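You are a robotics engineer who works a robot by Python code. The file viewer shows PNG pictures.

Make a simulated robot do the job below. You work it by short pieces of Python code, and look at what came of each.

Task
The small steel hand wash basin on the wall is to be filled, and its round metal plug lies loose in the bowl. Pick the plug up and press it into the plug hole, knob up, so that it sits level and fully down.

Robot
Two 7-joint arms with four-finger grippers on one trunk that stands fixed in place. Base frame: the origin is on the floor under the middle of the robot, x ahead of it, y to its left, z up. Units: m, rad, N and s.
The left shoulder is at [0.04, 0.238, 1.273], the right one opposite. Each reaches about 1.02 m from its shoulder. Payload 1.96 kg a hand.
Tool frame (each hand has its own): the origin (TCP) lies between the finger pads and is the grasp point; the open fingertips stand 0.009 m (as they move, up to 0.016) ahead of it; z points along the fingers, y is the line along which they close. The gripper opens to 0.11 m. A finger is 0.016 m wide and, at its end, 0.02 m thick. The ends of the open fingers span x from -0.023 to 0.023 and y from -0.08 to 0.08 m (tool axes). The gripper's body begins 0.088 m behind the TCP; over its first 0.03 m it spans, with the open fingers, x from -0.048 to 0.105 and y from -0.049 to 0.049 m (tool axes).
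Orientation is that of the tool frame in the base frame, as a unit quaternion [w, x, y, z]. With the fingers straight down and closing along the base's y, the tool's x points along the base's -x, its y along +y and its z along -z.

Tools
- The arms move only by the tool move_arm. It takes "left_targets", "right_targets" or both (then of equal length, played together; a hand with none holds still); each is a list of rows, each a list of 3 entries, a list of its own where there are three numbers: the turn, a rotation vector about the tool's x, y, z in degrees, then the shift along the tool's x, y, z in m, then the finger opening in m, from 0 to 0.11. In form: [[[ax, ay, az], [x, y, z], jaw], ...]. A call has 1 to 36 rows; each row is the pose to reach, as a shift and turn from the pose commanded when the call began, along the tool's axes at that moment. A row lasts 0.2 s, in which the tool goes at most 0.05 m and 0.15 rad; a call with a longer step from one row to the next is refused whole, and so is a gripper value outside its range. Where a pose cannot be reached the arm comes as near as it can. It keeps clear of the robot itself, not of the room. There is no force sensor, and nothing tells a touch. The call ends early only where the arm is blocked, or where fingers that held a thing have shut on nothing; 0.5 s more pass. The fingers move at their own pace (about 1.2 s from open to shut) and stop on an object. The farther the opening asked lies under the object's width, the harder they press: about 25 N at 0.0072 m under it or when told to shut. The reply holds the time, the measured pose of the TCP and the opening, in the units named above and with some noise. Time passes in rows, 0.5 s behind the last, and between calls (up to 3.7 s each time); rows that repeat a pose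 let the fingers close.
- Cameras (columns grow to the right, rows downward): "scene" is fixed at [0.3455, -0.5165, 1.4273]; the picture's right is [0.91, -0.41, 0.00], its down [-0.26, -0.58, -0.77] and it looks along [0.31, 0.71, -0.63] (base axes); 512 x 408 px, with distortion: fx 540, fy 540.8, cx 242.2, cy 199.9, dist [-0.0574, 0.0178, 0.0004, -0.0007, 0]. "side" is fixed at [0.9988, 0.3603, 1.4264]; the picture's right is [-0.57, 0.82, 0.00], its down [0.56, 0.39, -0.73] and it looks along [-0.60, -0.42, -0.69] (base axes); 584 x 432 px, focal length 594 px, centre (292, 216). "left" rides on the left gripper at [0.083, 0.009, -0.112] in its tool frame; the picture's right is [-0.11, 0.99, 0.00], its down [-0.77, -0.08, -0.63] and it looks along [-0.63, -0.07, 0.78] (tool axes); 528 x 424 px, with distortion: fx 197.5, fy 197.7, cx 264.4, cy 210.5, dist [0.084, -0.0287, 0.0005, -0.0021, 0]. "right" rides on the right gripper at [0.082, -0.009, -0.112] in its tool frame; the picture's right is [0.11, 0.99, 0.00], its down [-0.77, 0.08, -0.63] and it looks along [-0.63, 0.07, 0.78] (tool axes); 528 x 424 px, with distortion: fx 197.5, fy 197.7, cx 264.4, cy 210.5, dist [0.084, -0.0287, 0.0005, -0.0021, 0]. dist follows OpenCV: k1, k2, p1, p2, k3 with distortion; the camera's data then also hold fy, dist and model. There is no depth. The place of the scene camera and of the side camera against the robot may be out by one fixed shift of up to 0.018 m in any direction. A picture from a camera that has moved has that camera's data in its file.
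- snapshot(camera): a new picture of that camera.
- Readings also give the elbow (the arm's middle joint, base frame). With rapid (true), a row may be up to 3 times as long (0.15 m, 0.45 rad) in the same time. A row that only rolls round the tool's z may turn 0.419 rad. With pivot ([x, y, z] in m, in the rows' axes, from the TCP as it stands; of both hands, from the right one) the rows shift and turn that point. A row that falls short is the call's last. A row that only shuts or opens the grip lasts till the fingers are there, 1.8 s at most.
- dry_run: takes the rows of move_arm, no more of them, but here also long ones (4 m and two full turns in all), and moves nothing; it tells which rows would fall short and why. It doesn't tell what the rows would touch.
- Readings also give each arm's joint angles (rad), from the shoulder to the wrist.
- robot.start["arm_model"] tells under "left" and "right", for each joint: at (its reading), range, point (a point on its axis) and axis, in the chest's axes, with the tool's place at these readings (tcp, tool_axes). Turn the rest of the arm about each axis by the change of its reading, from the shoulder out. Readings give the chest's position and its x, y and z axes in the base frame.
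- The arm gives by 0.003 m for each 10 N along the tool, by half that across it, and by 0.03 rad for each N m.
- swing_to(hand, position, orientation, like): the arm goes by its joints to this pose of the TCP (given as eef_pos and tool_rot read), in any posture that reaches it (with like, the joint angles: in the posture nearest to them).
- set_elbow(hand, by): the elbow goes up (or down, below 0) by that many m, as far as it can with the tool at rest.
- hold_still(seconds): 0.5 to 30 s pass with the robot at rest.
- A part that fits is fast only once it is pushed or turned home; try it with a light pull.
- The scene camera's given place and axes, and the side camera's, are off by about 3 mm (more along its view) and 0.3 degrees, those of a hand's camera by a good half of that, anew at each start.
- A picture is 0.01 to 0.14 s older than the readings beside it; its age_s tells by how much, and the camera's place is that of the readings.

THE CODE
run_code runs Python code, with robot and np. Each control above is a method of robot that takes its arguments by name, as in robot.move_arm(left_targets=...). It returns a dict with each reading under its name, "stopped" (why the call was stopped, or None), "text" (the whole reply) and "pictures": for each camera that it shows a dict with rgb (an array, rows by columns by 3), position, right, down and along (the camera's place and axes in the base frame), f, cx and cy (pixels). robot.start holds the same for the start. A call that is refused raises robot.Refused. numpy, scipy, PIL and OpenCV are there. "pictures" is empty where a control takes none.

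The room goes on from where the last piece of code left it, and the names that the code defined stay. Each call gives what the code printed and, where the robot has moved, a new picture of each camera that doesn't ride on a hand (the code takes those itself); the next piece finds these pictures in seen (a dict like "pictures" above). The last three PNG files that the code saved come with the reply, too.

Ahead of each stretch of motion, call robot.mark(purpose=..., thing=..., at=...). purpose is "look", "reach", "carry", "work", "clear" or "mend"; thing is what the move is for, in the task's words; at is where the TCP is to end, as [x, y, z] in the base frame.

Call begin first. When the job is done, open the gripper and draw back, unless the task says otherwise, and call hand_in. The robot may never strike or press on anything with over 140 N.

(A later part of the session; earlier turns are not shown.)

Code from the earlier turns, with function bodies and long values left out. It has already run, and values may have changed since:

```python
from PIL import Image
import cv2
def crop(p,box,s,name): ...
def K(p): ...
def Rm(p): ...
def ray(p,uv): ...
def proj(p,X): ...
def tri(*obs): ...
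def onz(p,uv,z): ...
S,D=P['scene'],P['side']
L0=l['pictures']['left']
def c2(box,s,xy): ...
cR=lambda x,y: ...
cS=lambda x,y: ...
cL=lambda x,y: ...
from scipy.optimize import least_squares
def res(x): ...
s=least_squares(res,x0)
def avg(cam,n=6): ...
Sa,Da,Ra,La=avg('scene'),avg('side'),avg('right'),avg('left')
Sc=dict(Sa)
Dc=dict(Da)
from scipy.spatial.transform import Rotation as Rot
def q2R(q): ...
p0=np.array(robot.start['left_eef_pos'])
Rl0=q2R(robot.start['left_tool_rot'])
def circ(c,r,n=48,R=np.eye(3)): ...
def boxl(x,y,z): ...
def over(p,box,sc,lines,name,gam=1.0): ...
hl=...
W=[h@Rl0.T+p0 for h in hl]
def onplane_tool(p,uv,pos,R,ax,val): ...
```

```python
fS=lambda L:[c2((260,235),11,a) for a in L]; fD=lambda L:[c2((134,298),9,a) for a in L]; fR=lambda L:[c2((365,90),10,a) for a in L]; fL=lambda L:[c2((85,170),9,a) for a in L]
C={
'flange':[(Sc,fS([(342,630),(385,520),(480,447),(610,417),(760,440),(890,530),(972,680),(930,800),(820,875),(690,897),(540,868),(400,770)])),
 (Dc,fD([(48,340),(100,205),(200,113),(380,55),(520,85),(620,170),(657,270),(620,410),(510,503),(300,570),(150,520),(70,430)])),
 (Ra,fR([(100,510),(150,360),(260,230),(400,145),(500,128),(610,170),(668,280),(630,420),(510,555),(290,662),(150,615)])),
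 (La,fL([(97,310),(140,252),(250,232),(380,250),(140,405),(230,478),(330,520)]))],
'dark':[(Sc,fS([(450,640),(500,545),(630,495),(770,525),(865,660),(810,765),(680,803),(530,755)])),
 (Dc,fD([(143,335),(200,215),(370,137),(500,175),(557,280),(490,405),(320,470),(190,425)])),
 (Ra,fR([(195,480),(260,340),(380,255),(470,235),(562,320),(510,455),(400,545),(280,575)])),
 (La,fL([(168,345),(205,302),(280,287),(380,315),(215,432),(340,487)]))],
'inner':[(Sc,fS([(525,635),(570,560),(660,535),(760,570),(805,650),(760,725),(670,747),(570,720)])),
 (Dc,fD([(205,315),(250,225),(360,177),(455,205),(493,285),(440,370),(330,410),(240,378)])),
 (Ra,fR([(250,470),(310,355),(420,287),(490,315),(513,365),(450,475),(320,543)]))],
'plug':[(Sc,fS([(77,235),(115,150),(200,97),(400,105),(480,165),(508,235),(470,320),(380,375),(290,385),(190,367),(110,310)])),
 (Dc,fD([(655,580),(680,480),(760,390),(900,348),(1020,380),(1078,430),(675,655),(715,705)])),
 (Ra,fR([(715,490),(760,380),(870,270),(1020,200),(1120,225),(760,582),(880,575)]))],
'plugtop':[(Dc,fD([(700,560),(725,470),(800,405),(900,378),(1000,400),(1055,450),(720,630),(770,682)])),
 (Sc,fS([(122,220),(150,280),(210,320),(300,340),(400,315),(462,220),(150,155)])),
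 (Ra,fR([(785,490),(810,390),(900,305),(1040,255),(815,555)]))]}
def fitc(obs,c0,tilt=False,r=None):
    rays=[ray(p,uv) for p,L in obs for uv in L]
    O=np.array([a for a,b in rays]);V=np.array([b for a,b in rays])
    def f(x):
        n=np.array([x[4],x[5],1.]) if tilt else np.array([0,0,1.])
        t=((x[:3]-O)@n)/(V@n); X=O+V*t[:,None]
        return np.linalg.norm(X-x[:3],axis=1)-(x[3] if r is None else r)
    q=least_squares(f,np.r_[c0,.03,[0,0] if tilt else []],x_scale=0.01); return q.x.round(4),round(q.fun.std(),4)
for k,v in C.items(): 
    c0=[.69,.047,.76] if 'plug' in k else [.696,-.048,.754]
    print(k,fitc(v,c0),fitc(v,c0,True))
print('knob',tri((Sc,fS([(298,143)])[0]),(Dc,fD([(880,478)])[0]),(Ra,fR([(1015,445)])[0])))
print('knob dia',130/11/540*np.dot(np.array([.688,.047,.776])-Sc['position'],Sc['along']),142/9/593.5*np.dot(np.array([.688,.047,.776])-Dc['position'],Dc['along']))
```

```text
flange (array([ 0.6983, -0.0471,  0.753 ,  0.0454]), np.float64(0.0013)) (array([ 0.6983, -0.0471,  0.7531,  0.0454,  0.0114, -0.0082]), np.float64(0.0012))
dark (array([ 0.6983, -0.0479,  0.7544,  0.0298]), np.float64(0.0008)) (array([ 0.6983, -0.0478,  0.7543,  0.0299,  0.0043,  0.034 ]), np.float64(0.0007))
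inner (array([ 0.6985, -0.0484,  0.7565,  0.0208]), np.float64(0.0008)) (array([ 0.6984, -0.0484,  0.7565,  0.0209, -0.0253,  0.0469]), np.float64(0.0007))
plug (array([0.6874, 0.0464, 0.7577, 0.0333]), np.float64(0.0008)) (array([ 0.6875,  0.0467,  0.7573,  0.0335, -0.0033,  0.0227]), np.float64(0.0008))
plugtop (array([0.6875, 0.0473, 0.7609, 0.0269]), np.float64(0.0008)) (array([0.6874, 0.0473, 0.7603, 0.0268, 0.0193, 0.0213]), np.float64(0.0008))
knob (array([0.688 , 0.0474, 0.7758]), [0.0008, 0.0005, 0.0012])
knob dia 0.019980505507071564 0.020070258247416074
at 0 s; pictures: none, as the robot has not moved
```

```python
H=np.array([.6983,-.0477,.753]); KN=np.array([.6877,.047,.776])
a1=tri((Sc,cS(80,198)[1]),(Dc,(379,284)))[0]; a2=tri((Sc,cS(235,805)[1]),(Dc,(180,143)))[0]
print(a1,a2); v=a1-a2; v[2]=0; v/=np.linalg.norm(v); u=np.array([v[1],-v[0],0]); print(u,v)
B=np.array([u,v,[0,0,1]])
def uvz(X): return (np.array(X)-[H[0],H[1],0])@B.T
for nm,xy in [('F',(185,320)),('F',(230,470)),('F',(270,605)),('L',(260,212)),('L',(450,185)),('B',(680,390)),('B',(740,480)),('R',(560,665)),('R',(440,690))]:
    print(nm,uvz(onz(Sc,cS(*xy)[1],0.873)).round(4))
for xy in [(215,192),(300,257),(280,328),(230,365),(140,180)]: print('D',uvz(onz(Dc,xy,.873)).round(4))
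for xy in [(300,385),(420,370),(560,490),(620,600)]: print('floor',uvz(onz(Sc,cS(*xy)[1],0.755)).round(4))
for xy in [(215,262),(270,310)]: print('floor D',uvz(onz(Dc,xy,.755)).round(4))
print(uvz([.7403,-.0578,.9176]),uvz([.7441,-.056,1.022]),uvz([.8261,-.0725,1.0195]))
def W_(P): return np.array(P)@B+[H[0],H[1],0]
def rrect(u0,u1,v0,v1,r,z,n=12):
    o=[]
    for (cu,cv,a) in [(u1-r,v1-r,0),(u0+r,v1-r,90),(u0+r,v0+r,180),(u1-r,v0+r,270)]:
        for t in np.radians(np.linspace(a,a+90,n)): o.append([cu+r*np.cos(t),cv+r*np.sin(t),z])
    o.append(o[0]); return W_(o)
sp=W_([[.043,0,.918],[.046,0,.94],[.058,0,.958],[.08,0,.965],[.105,0,.955],[.13,0,.94]])
lv=W_([[.046,0,1.022],[.13,0,1.01]])
ls=[rrect(-.137,.083,-.158,.158,.04,.873),sp,lv,circ(sp[0],.011)]
over(Sc,(170,120,470,400),4,ls,'a.png',.7);over(La,(0,150,220,424),4,ls,'b.png',.7);over(Ra,(320,0,528,320),4,ls,'c.png',.7)
```

```text
[0.5617 0.1806 0.8742] [ 0.488  -0.206   0.8751]
[ 0.98230964 -0.18726389  0.        ] [0.18726389 0.98230964 0.        ]
F [-0.1401  0.0853  0.873 ]
F [-0.1408 -0.0225  0.873 ]
F [-0.1414 -0.103   0.873 ]
L [-0.0817  0.165   0.873 ]
L [0.0291 0.1653 0.873 ]
B [ 0.0847 -0.0205  0.873 ]
B [ 0.0863 -0.0825  0.873 ]
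R [-0.0329 -0.1606  0.873 ]
R [-0.0848 -0.1609  0.873 ]
D [-0.1437 -0.0698  0.873 ]
D [-0.1412  0.1009  0.873 ]
D [-0.0491  0.1615  0.873 ]
D [0.0215 0.1589 0.873 ]
D [-0.0835 -0.1656  0.873 ]
floor [-0.0613  0.1458  0.755 ]
floor [0.0121 0.1421 0.755 ]
floor [0.058  0.0309 0.755 ]
floor [ 0.0598 -0.0491  0.755 ]
floor D [-0.1205 -0.0579  0.755 ]
floor D [-0.1182  0.0662  0.755 ]
[ 0.04314837 -0.00205624  0.9176    ] [4.65440720e-02 4.23516222e-04 1.02200000e+00] [ 1.30183317e-01 -4.28953735e-04  1.01950000e+00]
at 0 s; pictures: a.png, b.png, c.png
```

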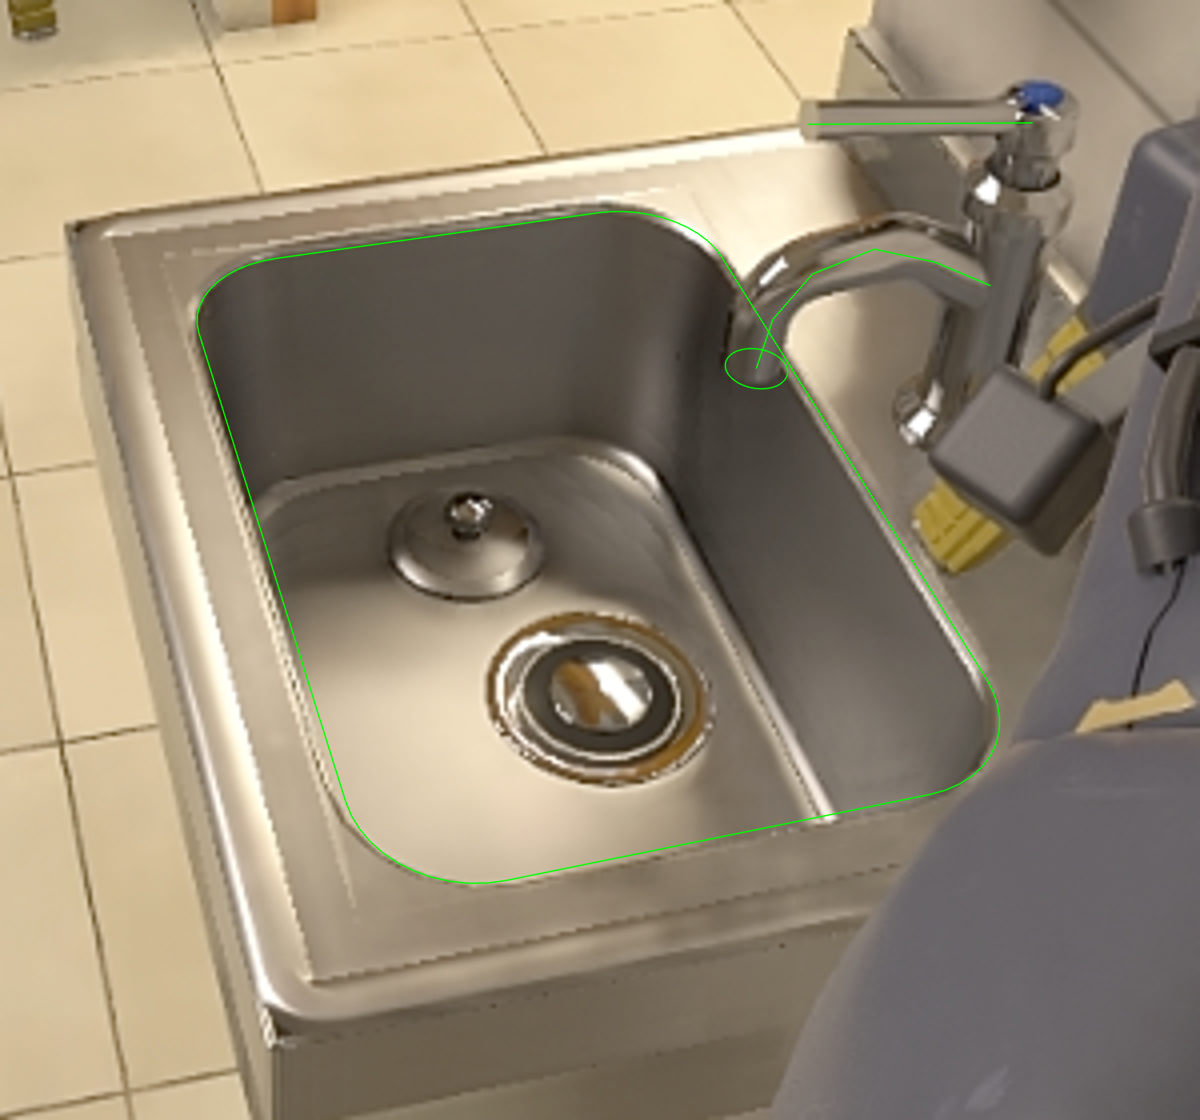

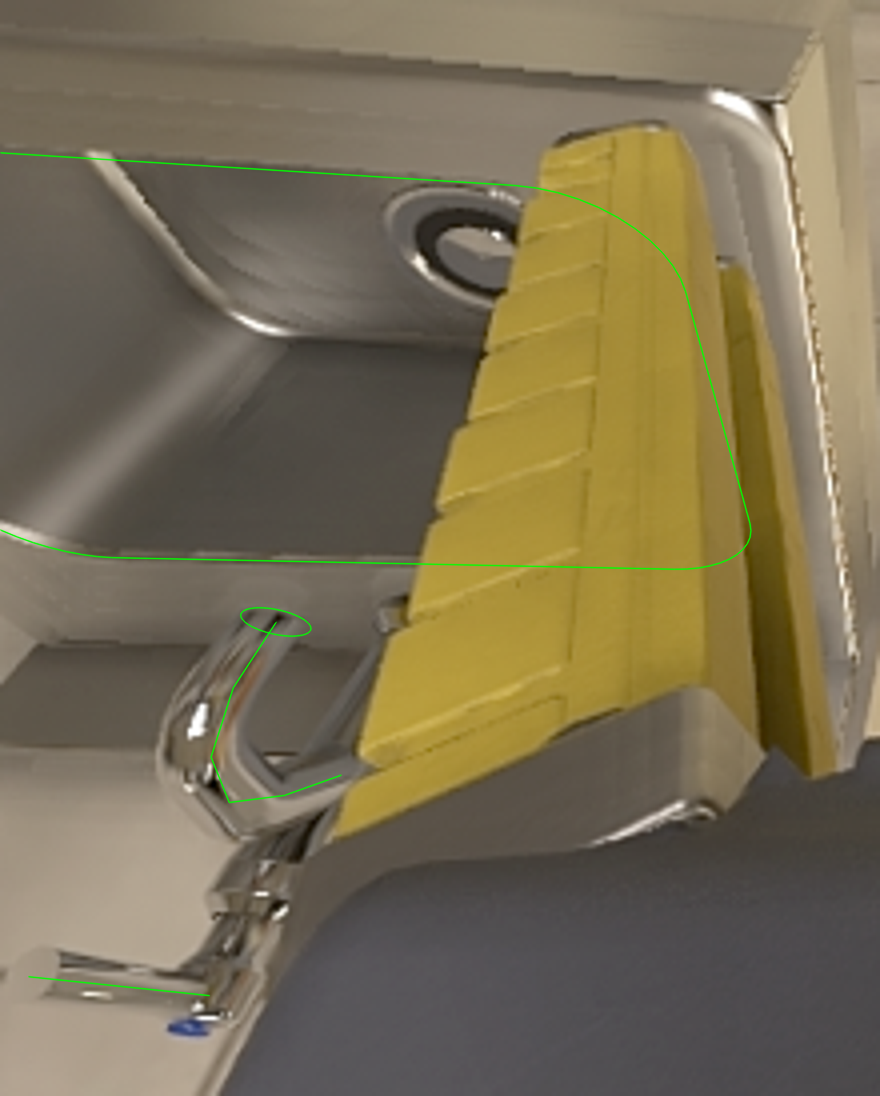

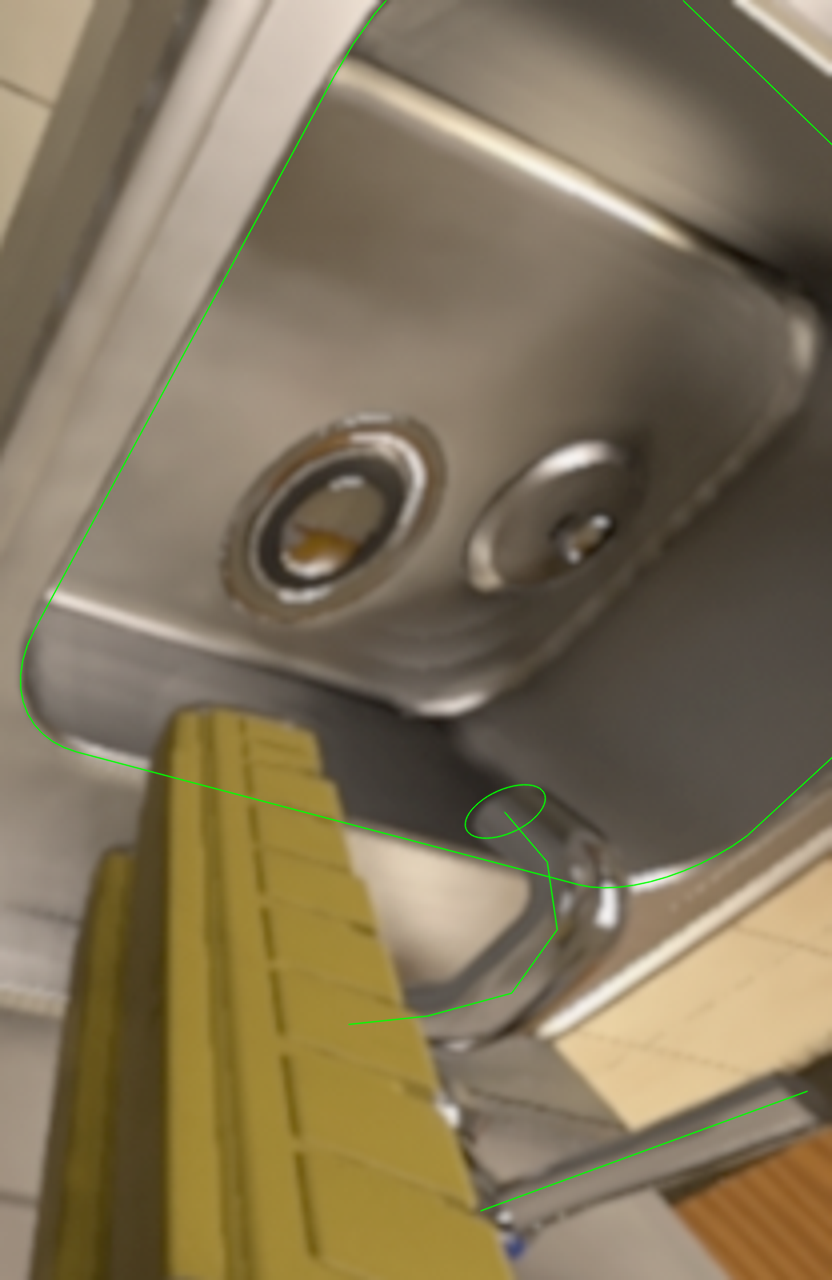

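```python
def lin(P,n=8): 
    P=np.array(P);return np.vstack([np.linspace(P[i],P[i+1],n) for i in range(len(P)-1)])
spc=lin(W_([[.043,-.001,.918],[.043,-.001,.94],[.054,0,.959],[.08,0,.968],[.105,0,.96],[.13,0,.94]]))
lvc=lin(W_([[.050,0,1.022],[.13,0,1.012]]))
def sdbox(P,x,y,z):
    c=np.array([np.mean(x),np.mean(y),np.mean(z)]);h=np.abs([x[1]-x[0],y[1]-y[0],z[1]-z[0]])/2
    q=np.abs(P-c)-h; return np.linalg.norm(np.maximum(q,0),axis=1)+np.minimum(q.max(1),0)
def sdcyl(P,r,z):
    q=np.c_[np.hypot(P[:,0],P[:,1])-r,np.abs(P[:,2]-np.mean(z))-abs(z[1]-z[0])/2]; return np.linalg.norm(np.maximum(q,0),axis=1)+np.minimum(q.max(1),0)
def handsd(Pw,pos,R):
    P=(Pw-pos)@R
    return np.min([sdbox(P,(-.028,.028),(-.05,.05),(-.088,-.15)),sdbox(P,(-.048,-.028),(-.017,.017),(-.098,-.137)),sdcyl(P,.039,(-.135,-.19)),sdcyl(P,.055,(-.19,-.28))],0)
def bowl(Pw):
    P=uvz(Pw); ins=np.clip((.873-P[:,2])/.12,0,1)*.012
    q=np.abs(P[:,:2]-[-.027,0])-np.array([.110-.04,.158-.04])
    d=-(np.linalg.norm(np.maximum(q,0),axis=1)+np.minimum(q.max(1),0)-.04)-ins
    up=P[:,2]-.877
    return np.where(up>0,np.hypot(np.maximum(d,0),up),d)
camP=np.array([[x,y,z] for x,z in[(.074,-.119),(.092,-.103),(.107,-.121),(.089,-.137)] for y in(-.005,.023)])
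def clear(pos,R,jaw=.02):
    fb=np.array([[x,y,z] for x in(-.028,.028) for y in(-.05,.05) for z in(-.088,-.12,-.15)]+[[-.048,y,z] for y in(-.017,.017) for z in(-.098,-.137)]+[[x,y*(jaw/2+.025),.016] for x in(-.023,.023) for y in(-1,1)])
    return dict(spout=round(handsd(spc,pos,R).min()-.0105,4),lever=round(handsd(lvc,pos,R).min()-.008,4),cam=round(bowl(camP@R.T+pos).min(),4),body=round(bowl(fb@R.T+pos).min(),4))
Rdown=np.diag([-1.,1,-1])
def ori(yaw,tilt): return Rot.from_euler('z',yaw,degrees=True).as_matrix()@Rdown@Rot.from_euler('y',-tilt,degrees=True).as_matrix()
print(ori(0,10).round(2))
np.set_printoptions(legacy='1.25',suppress=True)
for t in(7,9,11):
  for yaw in(-11,0,20,30,40,50,60):
    R=ori(yaw,t)
    a=clear(KN-R[:,2]*.007,R); b=clear(np.r_[H[:2],.772]-R[:,2]*.007,R); c=clear(np.r_[H[:2],.788]-R[:,2]*.007,R)
    print(t,yaw,'pick',a['cam'],a['body'],'| seat',b,'| above',c['spout'])
```

```text
[[-0.98  0.    0.17]
 [ 0.    1.    0.  ]
 [-0.17  0.   -0.98]]
7 -11 pick 0.0041 0.0162 | seat {'spout': 0.002, 'lever': 0.0171, 'cam': 0.0177, 'body': 0.0482} | above 0.0
7 0 pick 0.0017 0.0148 | seat {'spout': 0.001, 'lever': 0.0168, 'cam': 0.0159, 'body': 0.0422} | above -0.0009
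7 20 pick 0.0071 0.0143 | seat {'spout': -0.0021, 'lever': 0.0145, 'cam': 0.0225, 'body': 0.0338} | above -0.0034
7 30 pick 0.0131 0.0145 | seat {'spout': 0.0014, 'lever': 0.0125, 'cam': 0.0311, 'body': 0.0313} | above 0.0014
7 40 pick 0.0191 0.016 | seat {'spout': 0.0055, 'lever': 0.01, 'cam': 0.0431, 'body': 0.03} | above 0.0036
7 50 pick 0.0321 0.0187 | seat {'spout': -0.0007, 'lever': 0.007, 'cam': 0.0501, 'body': 0.0301} | above -0.0027
7 60 pick 0.0488 0.0225 | seat {'spout': -0.0076, 'lever': 0.0035, 'cam': 0.0423, 'body': 0.0301} | above -0.0096
9 -11 pick 0.0005 0.0161 | seat {'spout': 0.0068, 'lever': 0.0255, 'cam': 0.0122, 'body': 0.0481} | above 0.0043
9 0 pick -0.0019 0.0154 | seat {'spout': 0.0059, 'lever': 0.0251, 'cam': 0.0103, 'body': 0.0421} | above 0.0034
9 20 pick 0.004 0.0143 | seat {'spout': 0.0018, 'lever': 0.0225, 'cam': 0.0179, 'body': 0.0337} | above -0.0003
9 30 pick 0.0087 0.0145 | seat {'spout': 0.0029, 'lever': 0.0202, 'cam': 0.0272, 'body': 0.0312} | above 0.002
9 40 pick 0.0145 0.0159 | seat {'spout': 0.0065, 'lever': 0.0173, 'cam': 0.04, 'body': 0.03} | above 0.0065
9 50 pick 0.0288 0.0186 | seat {'spout': 0.0042, 'lever': 0.0138, 'cam': 0.0461, 'body': 0.03} | above 0.0017
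9 60 pick 0.0466 0.0224 | seat {'spout': -0.0026, 'lever': 0.0098, 'cam': 0.0379, 'body': 0.0313} | above -0.0051
11 -11 pick -0.0031 0.0159 | seat {'spout': 0.0116, 'lever': 0.0338, 'cam': 0.0075, 'body': 0.048} | above 0.0085
11 0 pick -0.0054 0.0161 | seat {'spout': 0.0106, 'lever': 0.0334, 'cam': 0.0055, 'body': 0.042} | above 0.0076
11 20 pick 0.0008 0.0143 | seat {'spout': 0.0062, 'lever': 0.0304, 'cam': 0.014, 'body': 0.0337} | above 0.0034
11 30 pick 0.0042 0.0144 | seat {'spout': 0.0058, 'lever': 0.0279, 'cam': 0.024, 'body': 0.0312} | above 0.0039
11 40 pick 0.0101 0.0159 | seat {'spout': 0.0074, 'lever': 0.0247, 'cam': 0.0373, 'body': 0.03} | above 0.0067
11 50 pick 0.026 0.0185 | seat {'spout': 0.0091, 'lever': 0.0209, 'cam': 0.0426, 'body': 0.0301} | above 0.006
11 60 pick 0.0447 0.0224 | seat {'spout': 0.0023, 'lever': 0.0164, 'cam': 0.0341, 'body': 0.0314} | above -0.0007
at 0 s; pictures: none, as the robot has not moved
```

```python
def ori(yaw,ty=8,tx=4.3): return Rot.from_euler('z',yaw,degrees=True).as_matrix()@Rdown@Rot.from_rotvec([tx,-ty,0],degrees=True).as_matrix()
for yaw in(22,27,32,40,45,50):
    R=ori(yaw)
    a=clear(KN-R[:,2]*.007,R,.045); b=clear(np.r_[H[:2],.772]-R[:,2]*.007,R); c=clear(np.r_[H[:2],.788]-R[:,2]*.007,R)
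    print(yaw,(B@-R[:,2]).round(3),'pick',a['cam'],a['body'],'| seat',b,'| above',c['spout'])
from scipy.spatial.transform import Slerp
cmd={'p':p0.copy(),'R':Rl0.copy(),'j':.11}
def rows(poses):
    return [[Rot.from_matrix(cmd['R'].T@R).as_rotvec(degrees=True).tolist(),(cmd['R'].T@(p-cmd['p'])).tolist(),float(j)] for p,R,j in poses]
def go(poses):
    r=robot.move_arm(left_targets=rows(poses))
    cmd['p'],cmd['R'],cmd['j']=poses[-1][0].copy(),poses[-1][1].copy(),poses[-1][2]
    print('stopped',r['stopped'],'pos',r['left_eef_pos'],'err',(np.array(r['left_eef_pos'])-cmd['p']).round(4),'rot err',Rot.from_matrix(q2R(r['left_tool_rot'])@cmd['R'].T).as_rotvec(degrees=True).round(2),'grip',r['left_grip_width'])
    return r
def bez(P,t):
    P=[np.array(a,float) for a in P]
    while len(P)>1: P=[P[i]*(1-t)+P[i+1]*t for i in range(len(P)-1)]
    return P[0]
ss=lambda t:(lambda t:t*t*(3-2*t))(min(max(t,0),1))
Rp=ori(45); G=KN-Rp[:,2]*.007; pre=G-Rp[:,2]*.04
sl=Slerp([0,1],Rot.from_matrix([cmd['R'],Rp]))
N=16;path=[]
for i in range(1,N+1):
    t=ss(i/N); p=bez([p0,[.62,.13,.97],pre-Rp[:,2]*.15+[0,.01,0],pre],t)
    path.append((p,sl(ss(i/N/.7)).as_matrix(),.11+(.044-.11)*min(1,i/6)))
for p,R,j in path: print(p.round(3),round(j,3),clear(p,R,j))
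print(robot.dry_run(left_targets=rows(path))['text'])
Rs=ori(28)
print(robot.dry_run(left_targets=rows(path+[(G,Rp,.044),(np.r_[H[:2],.795],Rs,.044),(np.r_[H[:2],.765],Rs,.044)]))['text'])
```

```text
22 [-0.157 -0.012  0.987] pick 0.0026 0.0038 | seat {'spout': 0.0088, 'lever': 0.0258, 'cam': 0.0165, 'body': 0.0333} | above 0.0069
27 [-0.156 -0.026  0.987] pick 0.0058 0.0045 | seat {'spout': 0.0109, 'lever': 0.0255, 'cam': 0.0203, 'body': 0.032} | above 0.0093
32 [-0.153 -0.04   0.987] pick 0.0088 0.0055 | seat {'spout': 0.0122, 'lever': 0.0252, 'cam': 0.025, 'body': 0.031} | above 0.01
40 [-0.146 -0.06   0.987] pick 0.0106 0.0079 | seat {'spout': 0.0078, 'lever': 0.0242, 'cam': 0.0344, 'body': 0.03} | above 0.0055
45 [-0.14  -0.073  0.987] pick 0.0156 0.0099 | seat {'spout': 0.0047, 'lever': 0.0234, 'cam': 0.0414, 'body': 0.0299} | above 0.0025
50 [-0.133 -0.085  0.987] pick 0.0224 0.0123 | seat {'spout': 0.0015, 'lever': 0.0224, 'cam': 0.049, 'body': 0.03} | above -0.0007
[0.549 0.259 0.964] 0.099 {'spout': 0.321, 'lever': 0.3096, 'cam': 0.1891, 'body': 0.0705}
[0.556 0.246 0.964] 0.088 {'spout': 0.3085, 'lever': 0.296, 'cam': 0.1887, 'body': 0.0707}
[0.566 0.228 0.965] 0.077 {'spout': 0.2897, 'lever': 0.276, 'cam': 0.188, 'body': 0.071}
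[0.578 0.205 0.966] 0.066 {'spout': 0.2669, 'lever': 0.2516, 'cam': 0.1868, 'body': 0.0708}
[0.592 0.179 0.965] 0.055 {'spout': 0.242, 'lever': 0.225, 'cam': 0.1844, 'body': 0.0698}
[0.606 0.153 0.963] 0.044 {'spout': 0.2168, 'lever': 0.1981, 'cam': 0.1804, 'body': 0.0671}
[0.62  0.128 0.959] 0.044 {'spout': 0.1919, 'lever': 0.1721, 'cam': 0.1738, 'body': 0.0617}
[0.633 0.105 0.951] 0.044 {'spout': 0.1663, 'lever': 0.1467, 'cam': 0.1641, 'body': 0.0529}
[0.644 0.086 0.939] 0.044 {'spout': 0.1411, 'lever': 0.1237, 'cam': 0.1506, 'body': 0.0407}
[0.654 0.071 0.923] 0.044 {'spout': 0.1176, 'lever': 0.1058, 'cam': 0.1335, 'body': 0.03}
[0.662 0.059 0.903] 0.044 {'spout': 0.0966, 'lever': 0.0933, 'cam': 0.1135, 'body': 0.0164}
[0.669 0.052 0.881] 0.044 {'spout': 0.0788, 'lever': 0.085, 'cam': 0.0918, 'body': 0.0182}
[0.674 0.048 0.86 ] 0.044 {'spout': 0.0674, 'lever': 0.0801, 'cam': 0.0708, 'body': 0.0193}
[0.678 0.046 0.841] 0.044 {'spout': 0.063, 'lever': 0.0741, 'cam': 0.0531, 'body': 0.0187}
[0.68  0.045 0.827] 0.044 {'spout': 0.0609, 'lever': 0.0714, 'cam': 0.0414, 'body': 0.0176}
[0.681 0.045 0.822] 0.044 {'spout': 0.0606, 'lever': 0.0711, 'cam': 0.0373, 'body': 0.0171}
every row is in reach
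every row is in reach
at 0 s; pictures: scene, side
```

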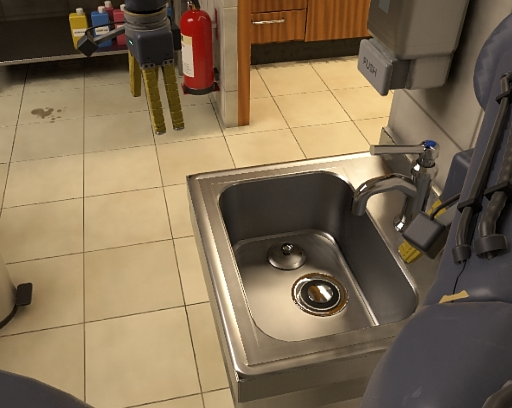

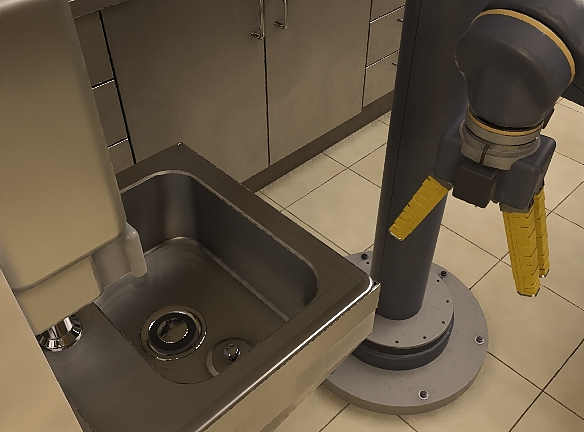

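```python
dp=tri((Sc,(362,73)),(Dc,(143,275)));print('dispenser',dp); assert dp[0][0]>.77
Rp=ori(48); G=KN-Rp[:,2]*.007; pre=G-Rp[:,2]*.035
sl=Slerp([0,1],Rot.from_matrix([cmd['R'],Rp]))
N=16;path=[]
for i in range(1,N+1):
    t=ss(i/N); p=bez([p0,[.62,.13,.97],pre-Rp[:,2]*.16+[0,.006,0],pre],t)
    path.append((p,sl(ss(i/N/.75)).as_matrix(),.11+(.042-.11)*min(1,i/6)))
print(min(min(clear(*a).values()) for a in path))
robot.mark(purpose='reach',thing='plug',at=G.tolist())
r=go(path); print(r['text'])
L1=avg('left',4);R1=avg('right',3);S1=avg('scene',3);D1=avg('side',3)
S1['position']=Sc['position'];D1['position']=Dc['position']
mod=[circ(H,.0454),circ([*H[:2],.7544],.0298),circ([*KN[:2],.7577],.0333),circ(KN,.01)]
over(L1,(0,0,528,424),2,mod,'a.png',.7)
over(L1,(90,60,370,260),5,[],'b.png',.7)
over(S1,(200,100,400,330),5,[],'c.png',.7)
```

```text
dispenser (array([0.8108, 0.0792, 1.0582]), [0.0022, 0.0022])
0.0184
stopped None pos [0.6816, 0.0451, 0.817] err [ 0.0001  0.0003 -0.0005] rot err [-0.24  0.26 -0.18] grip 0.0434
clock: 3.6
left_eef_pos: [0.6816, 0.0451, 0.817]
left_tool_rot: [0.076, -0.404, 0.911, -0.007]
left_grip_width: 0.0434
left_joint angles: [1.093, 0.213, -1.354, 1.229, 1.497, -1.775, 2.377]
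left_elbow: [0.4324, 0.2993, 1.0806]
right_eef_pos: [0.6834, -0.3035, 1.0237]
right_tool_rot: [-0.001, 0.0, 1.0, 0.001]
right_grip_width: 0.1101
right_joint angles: [1.388, 0.684, -1.304, 1.396, 2.115, -2.089, 1.395]
right_elbow: [0.3962, -0.495, 1.216]
left joints allow a turn about the tool's z of: [5.236, -0.524]
chest position: [0.0005, -0.0002, 1.2731]
chest axes: [[1.0, 0.0, 0.0], [0.0, 1.0, 0.0], [0.0, 0.0, 1.0]]
left [ 0.6055 -0.0162  0.9156] [0. 0. 0.]
right [ 0.6031 -0.3121  1.136 ] [0. 0. 0.]
scene [ 0.3455 -0.5165  1.4273] [0. 0. 0.]
side [0.9988 0.3603 1.4264] [0. 0. 0.]
at 4 s; pictures: scene, side, a.png, b.png, c.png
```

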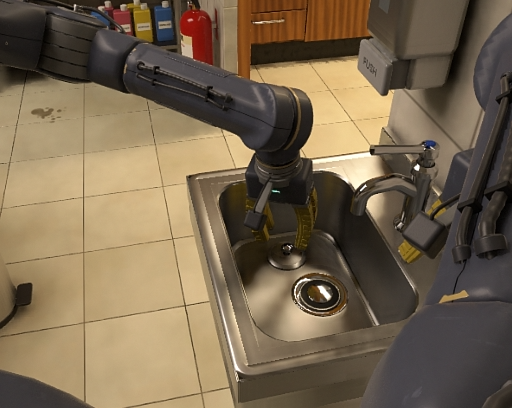

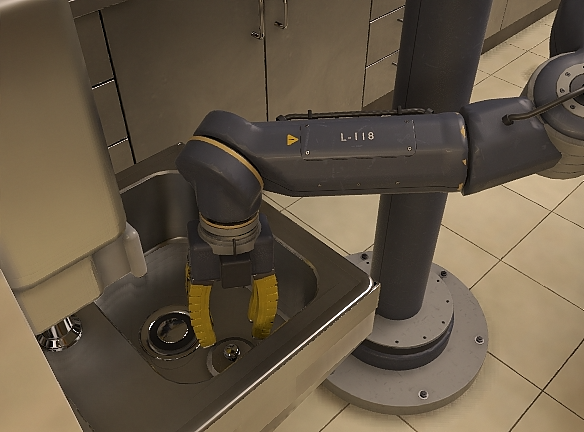

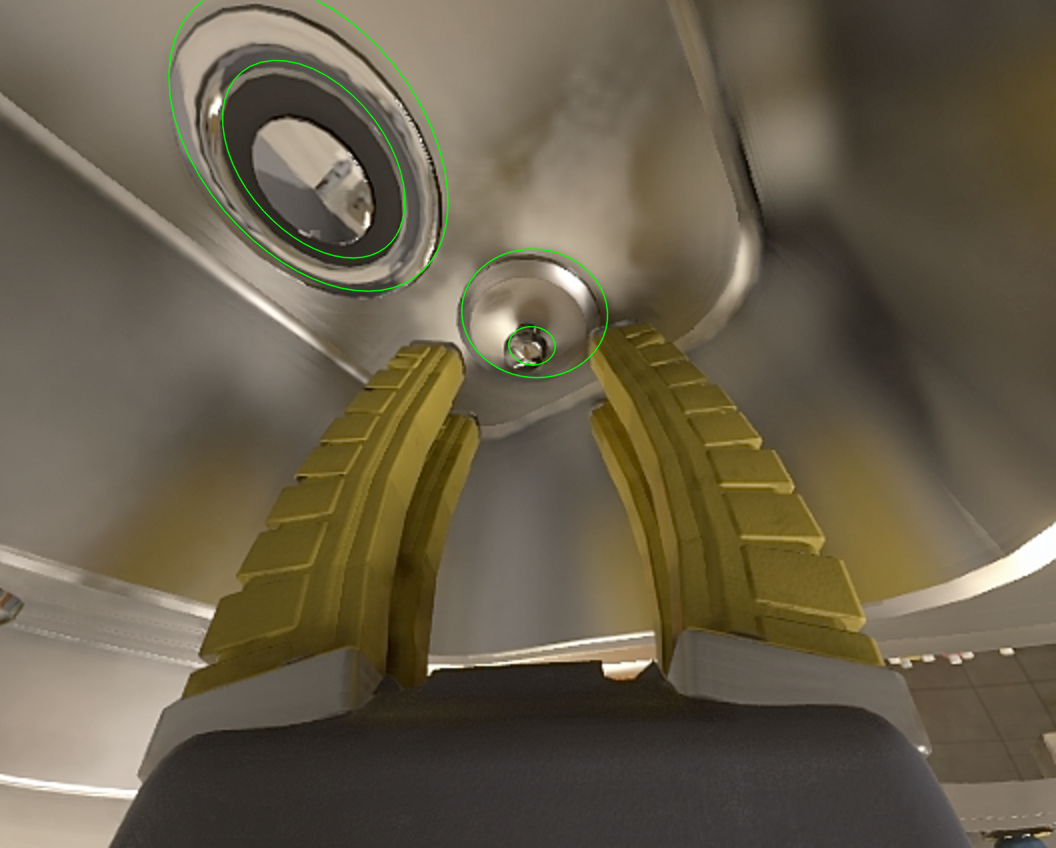

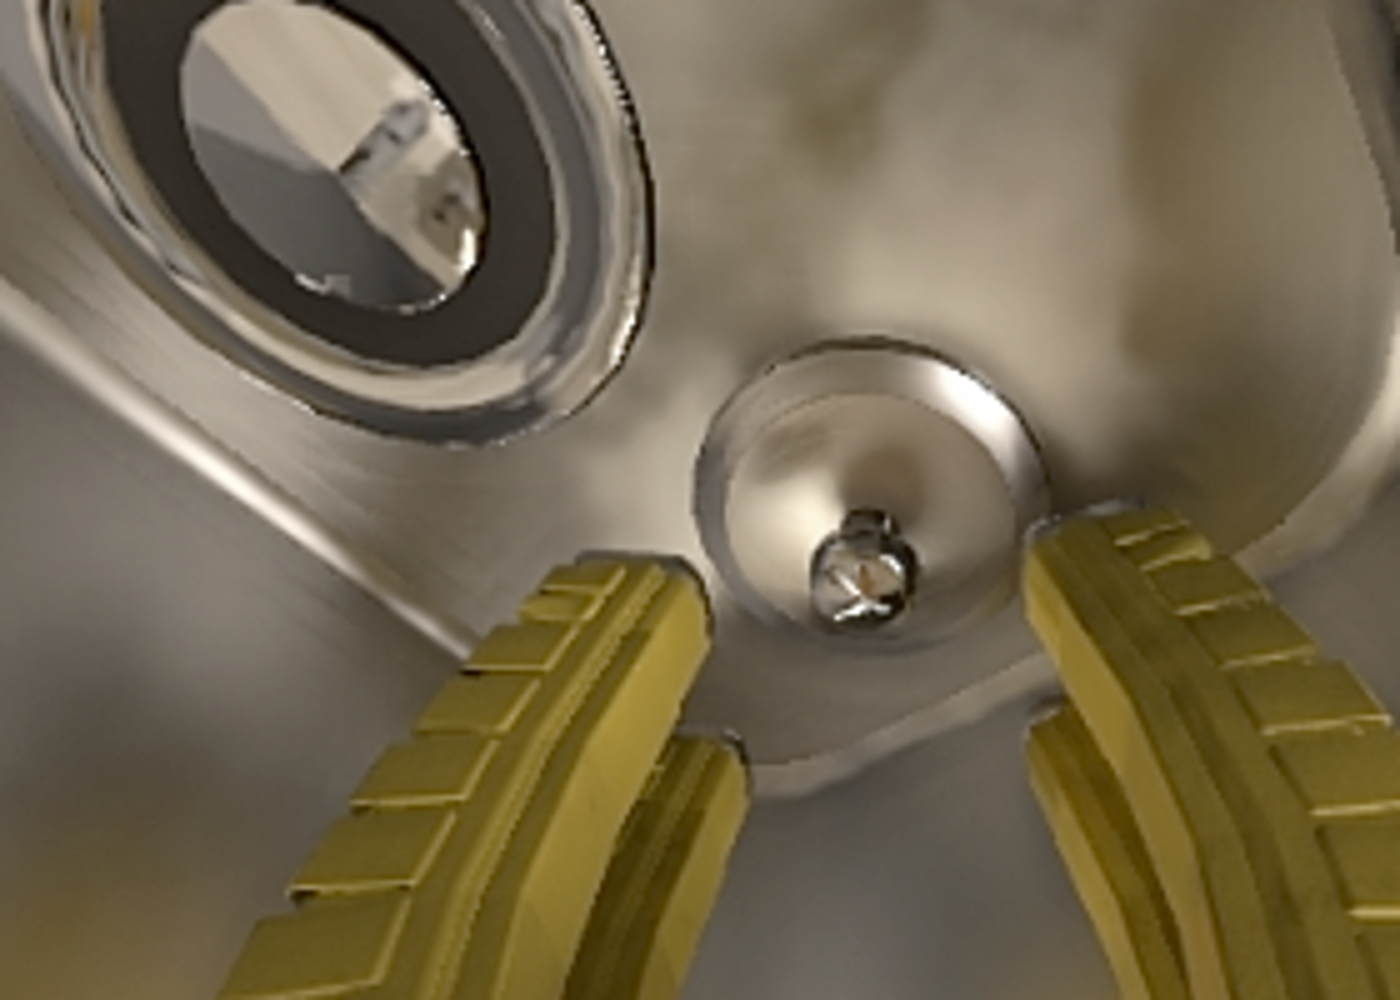

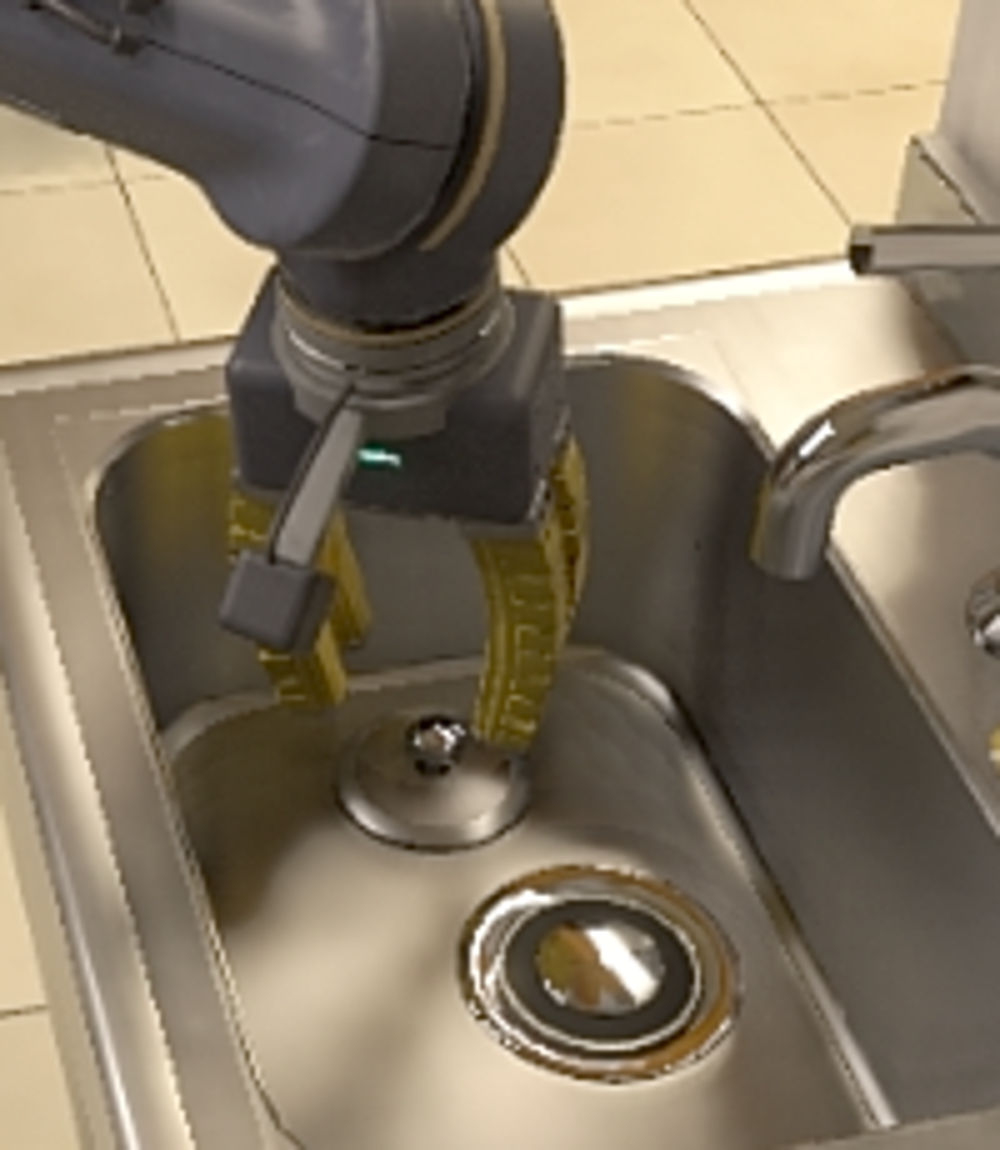

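```python
p1=np.array(r['left_eef_pos']);Rl1=q2R(r['left_tool_rot'])
over(L1,(75,0,235,160),7,[],'a.png',.7)
over(D1,(170,260,300,390),8,[],'b.png',.55)
over(R1,(400,60,528,188),8,[],'c.png',.6)
for xy,xv in [((690,565),.021),((580,555),.022),((1030,535),.021),((1150,503),.022),((712,620),.009),((1025,590),.009),((735,740),-.009),((1032,722),-.009),((748,790),-.021),((1028,765),-.021),((1130,685),.022),((590,680),.022)]:
    print(xy,onplane_tool(L1,c2((90,60),5,xy),p1,Rl1,0,xv))
```

```text
(690, 565) [ 0.021  -0.0237  0.0077]
(580, 555) [ 0.022  -0.0391  0.0114]
(1030, 535) [0.021  0.0215 0.0069]
(1150, 503) [0.022  0.0375 0.0104]
(712, 620) [ 0.009  -0.024   0.0133]
(1025, 590) [0.009  0.0216 0.0136]
(735, 740) [-0.009  -0.0236  0.0076]
(1032, 722) [-0.009   0.0216  0.0059]
(748, 790) [-0.021  -0.024   0.0097]
(1028, 765) [-0.021   0.0214  0.0102]
(1130, 685) [ 0.022   0.0272 -0.0291]
(590, 680) [ 0.022  -0.0309 -0.0195]
at 4 s; pictures: a.png, b.png, c.png
```

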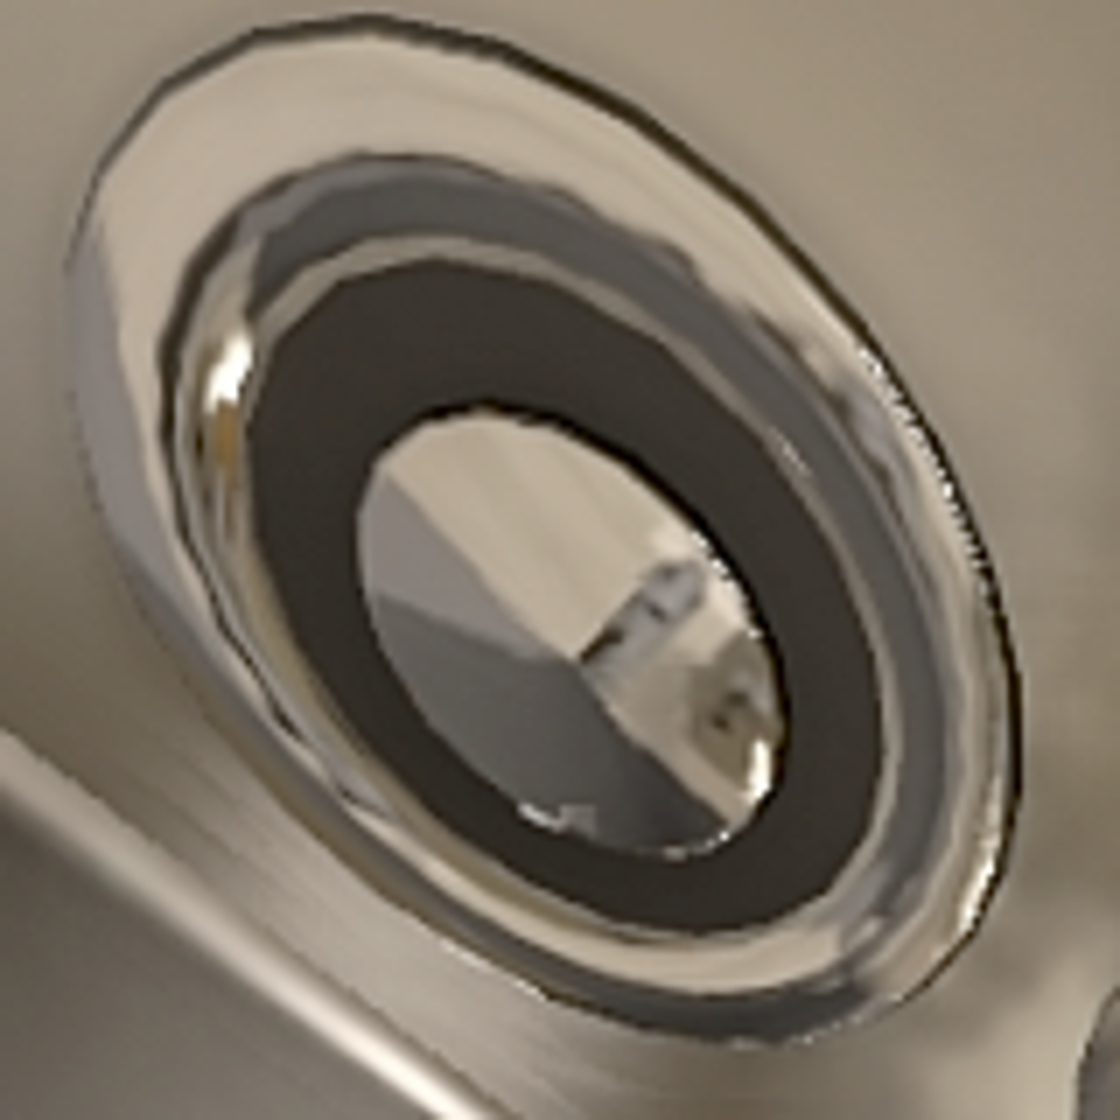

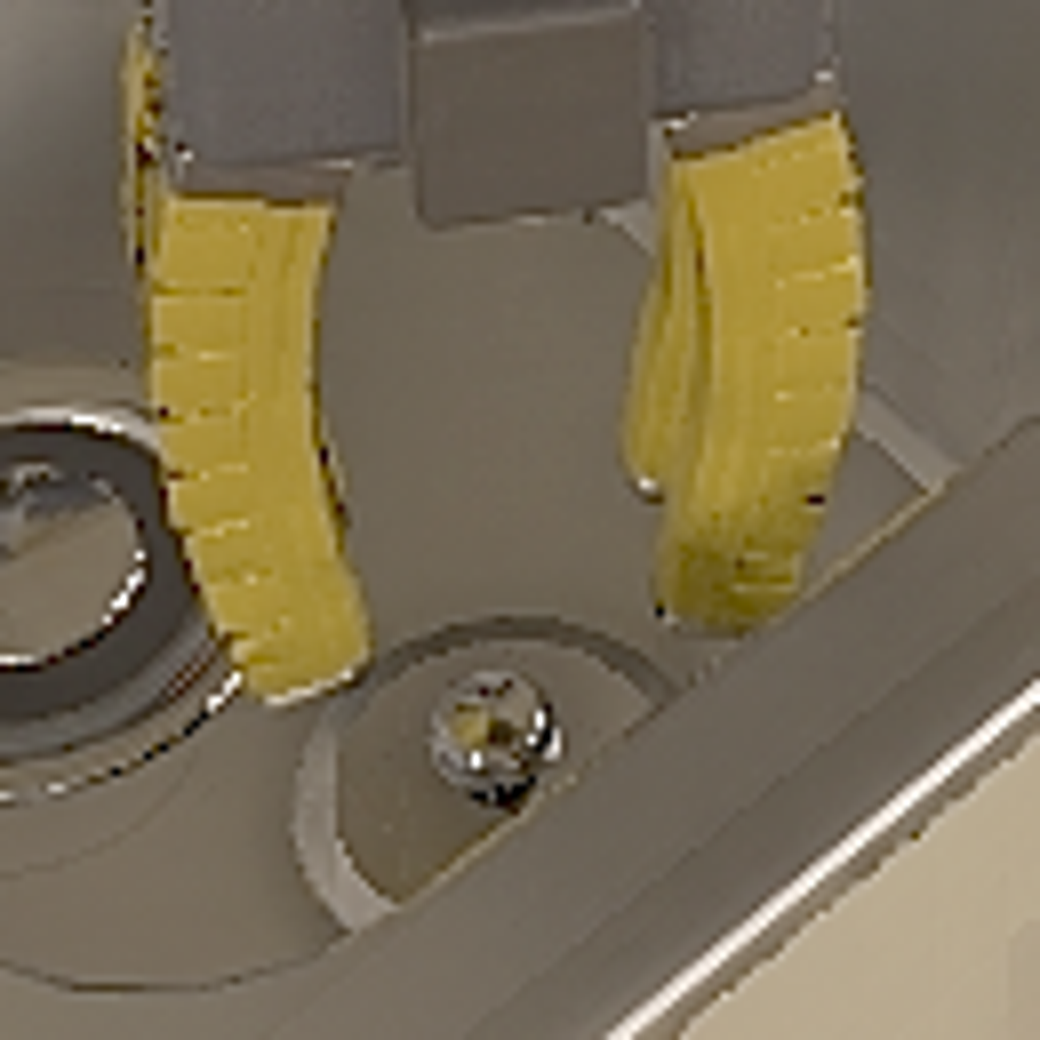

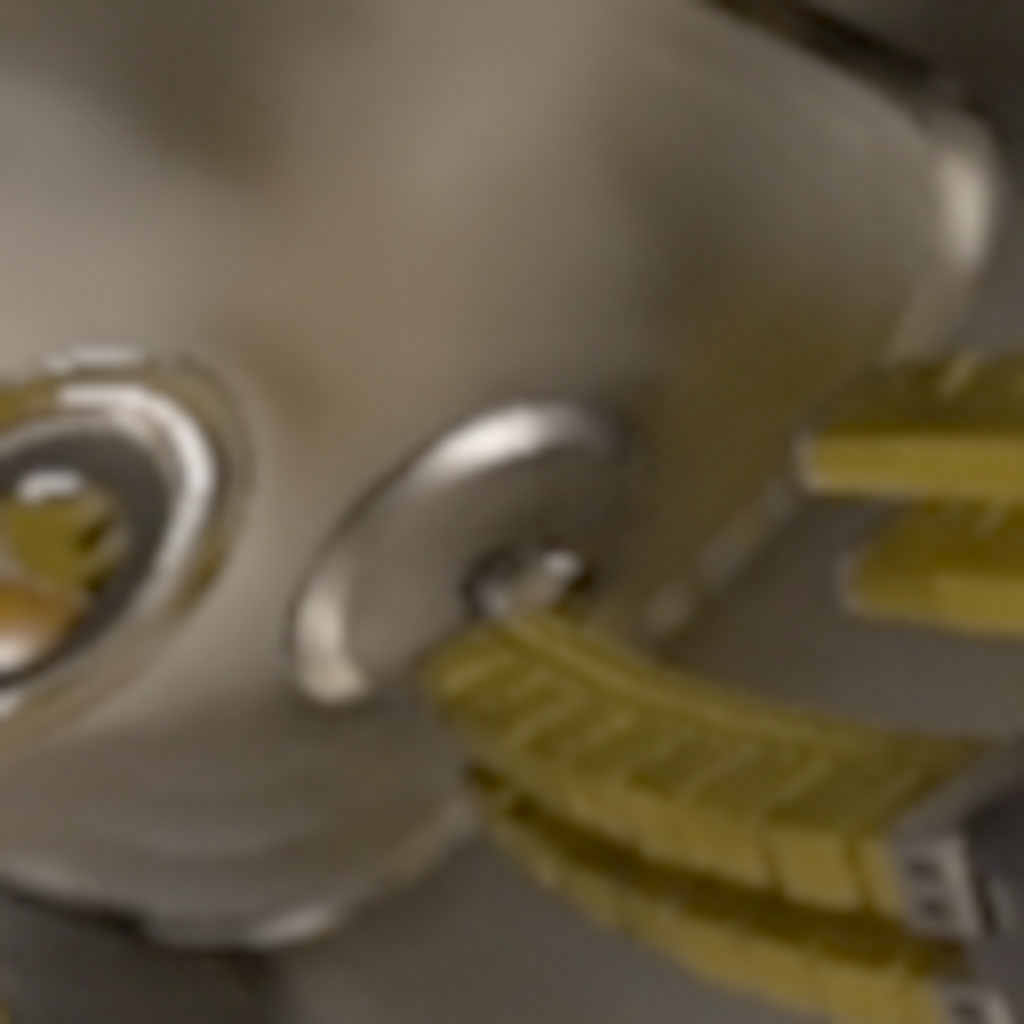

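```python
fA=lambda L:[c2((75,0),7,a) for a in L]; fB=lambda L:[c2((90,60),5,a) for a in L]; fD1=lambda L:[c2((170,260),8,a) for a in L]; fS1=lambda L:[c2((200,100),5,a) for a in L]
nm={id(Sc):'S',id(Dc):'D',id(Ra):'R',id(La):'L0'}
CC={k:[(nm[id(p)],L) for p,L in v] for k,v in C.items()}
CC['flange'].append(('L1',fA([(66,290),(97,170),(170,78),(260,28),(370,13),(520,45),(660,125),(780,240),(890,380),(975,530),(1022,700),(1012,840),(960,945),(880,1015),(760,1048),(620,1030),(480,965),(330,850),(200,700),(100,510)])))
CC['dark'].append(('L1',fA([(246,440),(270,350),(335,285),(430,258),(545,280),(660,345),(770,460),(845,590),(882,730),(865,850),(790,918),(700,935),(590,912),(480,845),(370,730),(285,590)])))
CC['inner'].append(('L1',fA([(356,530),(385,450),(480,405),(600,445),(705,535),(775,660),(785,760),(740,835),(670,857),(550,828),(440,735),(375,625)])))
CC['plug'].append(('L1',fB([(694,500),(715,420),(780,362),(870,340),(960,362),(1025,425),(1050,490),(712,575),(770,630),(880,655),(970,630)])))
CC['plugtop'].append(('L1',fB([(724,515),(750,445),(810,403),(870,393),(940,410),(1000,465),(1016,525),(990,590),(745,575),(790,618)])))
PP={'knob':[('S',fS([(298,143)])[0]),('D',fD([(880,478)])[0]),('R',fR([(1015,445)])[0]),('L1',fB([(864,580)])[0])],
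'cFL':[('S',cS(80,198)[1]),('D',(379,284)),('L0',cL(782,303)[1])],
'cap':[('S',cS(810,102)[1]),('L0',cL(188,1226)[1])],
'spout':[('S',cS(596,308)[1]),('L0',cL(270,820)[1]),('R',cR(520,715)[1])]}
def adj(p,dt,dr,Rt=np.eye(3)):
    q=dict(p); Q=Rot.from_rotvec(Rt@dr).as_matrix(); q['position']=p['position']+Rt@dt
    for k in('right','down','along'): q[k]=Q@p[k]
    return q
def cams(x): return {'S':adj(Sa,x[24:27]+x[0:3],x[3:6]),'D':adj(Da,x[24:27]+x[6:9],x[9:12]),'R':adj(Ra,x[12:15],x[15:18]),'L0':adj(La,x[18:21],x[21:24],Rl0),'L1':adj(L1,x[18:21],x[21:24],Rl1)}
def cres(p,L,c,rad):
    P=proj(p,circ(c,rad,180)); L=np.array(L); a=P[:-1];d=P[1:]-a
    w=L[:,None]-a; t=np.clip((w*d).sum(2)/(d*d).sum(1),0,1); e=np.linalg.norm(w-t[...,None]*d,axis=2); i=e.argmin(1); k=np.arange(len(L))
    return e[k,i]*np.sign(d[i,0]*w[k,i,1]-d[i,1]*w[k,i,0])
def res(x):
    cm=cams(x);o=[];y=x[27:]
    geo={'flange':([y[0],y[1],y[2]],y[3]),'dark':([y[0],y[1],y[4]],y[5]),'inner':([y[0],y[1],y[6]],y[7]),'plug':([y[8],y[9],y[10]],y[11]),'plugtop':([y[8],y[9],y[12]],y[13])}
    for k,v in CC.items():
        for c,L in v: o+=list(cres(cm[c],L,*geo[k])/.8)
    for i,(k,v) in enumerate(PP.items()):
        for c,uv in v: o+=list((proj(cm[c],y[14+3*i:17+3*i])[0]-uv)/[.5,1,1,2.5][i])
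    ys=[onplane_tool(cm['L1'],fB([a])[0],p1,Rl1,0,xv)[1] for a,xv in[((712,620),.009),((1025,590),.009),((748,790),-.021),((1028,765),-.021)]]
    o.append(np.mean(ys)/.0003)
    o+=list(x[:27]/np.repeat([.003,.004,.003,.004,.0015,.0025,.0015,.0025,.012],3))
    return np.array(o)
def onplane_tool(p,uv,pos,R,ax,val):
    o,v=ray(p,uv);o=R.T@(o-pos);v=R.T@v
    return (o+v*(val-o[ax])/v[ax])
x0=np.r_[np.zeros(24),[.003,-.004,-.009],H,.0454,.7544,.03,.7565,.0208,KN[:2],.7577,.0333,.761,.027,KN,a1,[.826,-.0725,1.02],[.74,-.058,.918]]
ba=least_squares(res,x0,x_scale=.001,loss='soft_l1');X=ba.x
print(X[:27].reshape(-1,3).round(4));print(X[27:41].round(4));print(X[41:].reshape(-1,3).round(4));print(ba.fun.std())
cov=np.linalg.inv(ba.jac.T@ba.jac);print(np.sqrt(np.diag(cov))[27:44].round(4))
cm=cams(X)
kn=X[41:44];print('knob in tool',Rl1.T@(kn-p1),'dia',107/5/197.5*np.dot(kn-cm['L1']['position'],cm['L1']['along']))
for xy,xv in [((368,662),-.022),((250,700),-.022),((662,605),-.022),((655,495),.009),((430,228),-.048),((420,42),-.048),((640,15),-.048)]:
    print('D',xy,onplane_tool(cm['D'],fD1([xy])[0],p1,Rl1,0,xv).round(4))
for xy,xv in [((690,565),.021),((580,555),.022),((712,620),.009),((735,740),-.009)]:
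    print('L',xy,onplane_tool(cm['L1'],fB([xy])[0],p1,Rl1,0,xv).round(4))
```

```text
[[ 0.0018 -0.001  -0.0008]
 [-0.0003 -0.0011 -0.0038]
 [-0.0013  0.0008  0.0003]
 [ 0.0014  0.0005  0.    ]
 [ 0.0018  0.0002  0.0004]
 [ 0.0004 -0.0016 -0.0006]
 [ 0.0012  0.0011 -0.0007]
 [ 0.0007 -0.0046 -0.0045]
 [ 0.0062 -0.0029 -0.0086]]
[ 0.7025 -0.0466  0.7531  0.0455  0.7534  0.0304  0.7551  0.0206  0.6917
  0.0487  0.7563  0.0338  0.7599  0.027 ]
[[ 0.6918  0.0488  0.7747]
 [ 0.5664  0.1822  0.874 ]
 [ 0.8294 -0.0729  1.0212]
 [ 0.7429 -0.0578  0.9187]]
0.5949171033862992
[0.0011 0.001  0.0017 0.0002 0.0017 0.0002 0.0017 0.0002 0.0011 0.001
 0.0018 0.0003 0.0017 0.0003 0.0011 0.001  0.0017]
knob in tool [-0.00385186 -0.00192645  0.043461  ] dia 0.01907910519970584
D (368, 662) [-0.022  -0.0232  0.005 ]
D (250, 700) [-0.022  -0.0411  0.0095]
D (662, 605) [-0.022   0.0216  0.0016]
D (655, 495) [0.009  0.0261 0.0096]
D (430, 228) [-0.048  -0.015  -0.1038]
D (420, 42) [-0.048  -0.0156 -0.136 ]
D (640, 15) [-0.048   0.0133 -0.1363]
L (690, 565) [ 0.021  -0.0226  0.0077]
L (580, 555) [ 0.022  -0.0382  0.0113]
L (712, 620) [ 0.009  -0.0228  0.0131]
L (735, 740) [-0.009  -0.0223  0.0072]
at 4 s; pictures: none, as the robot has not moved
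```

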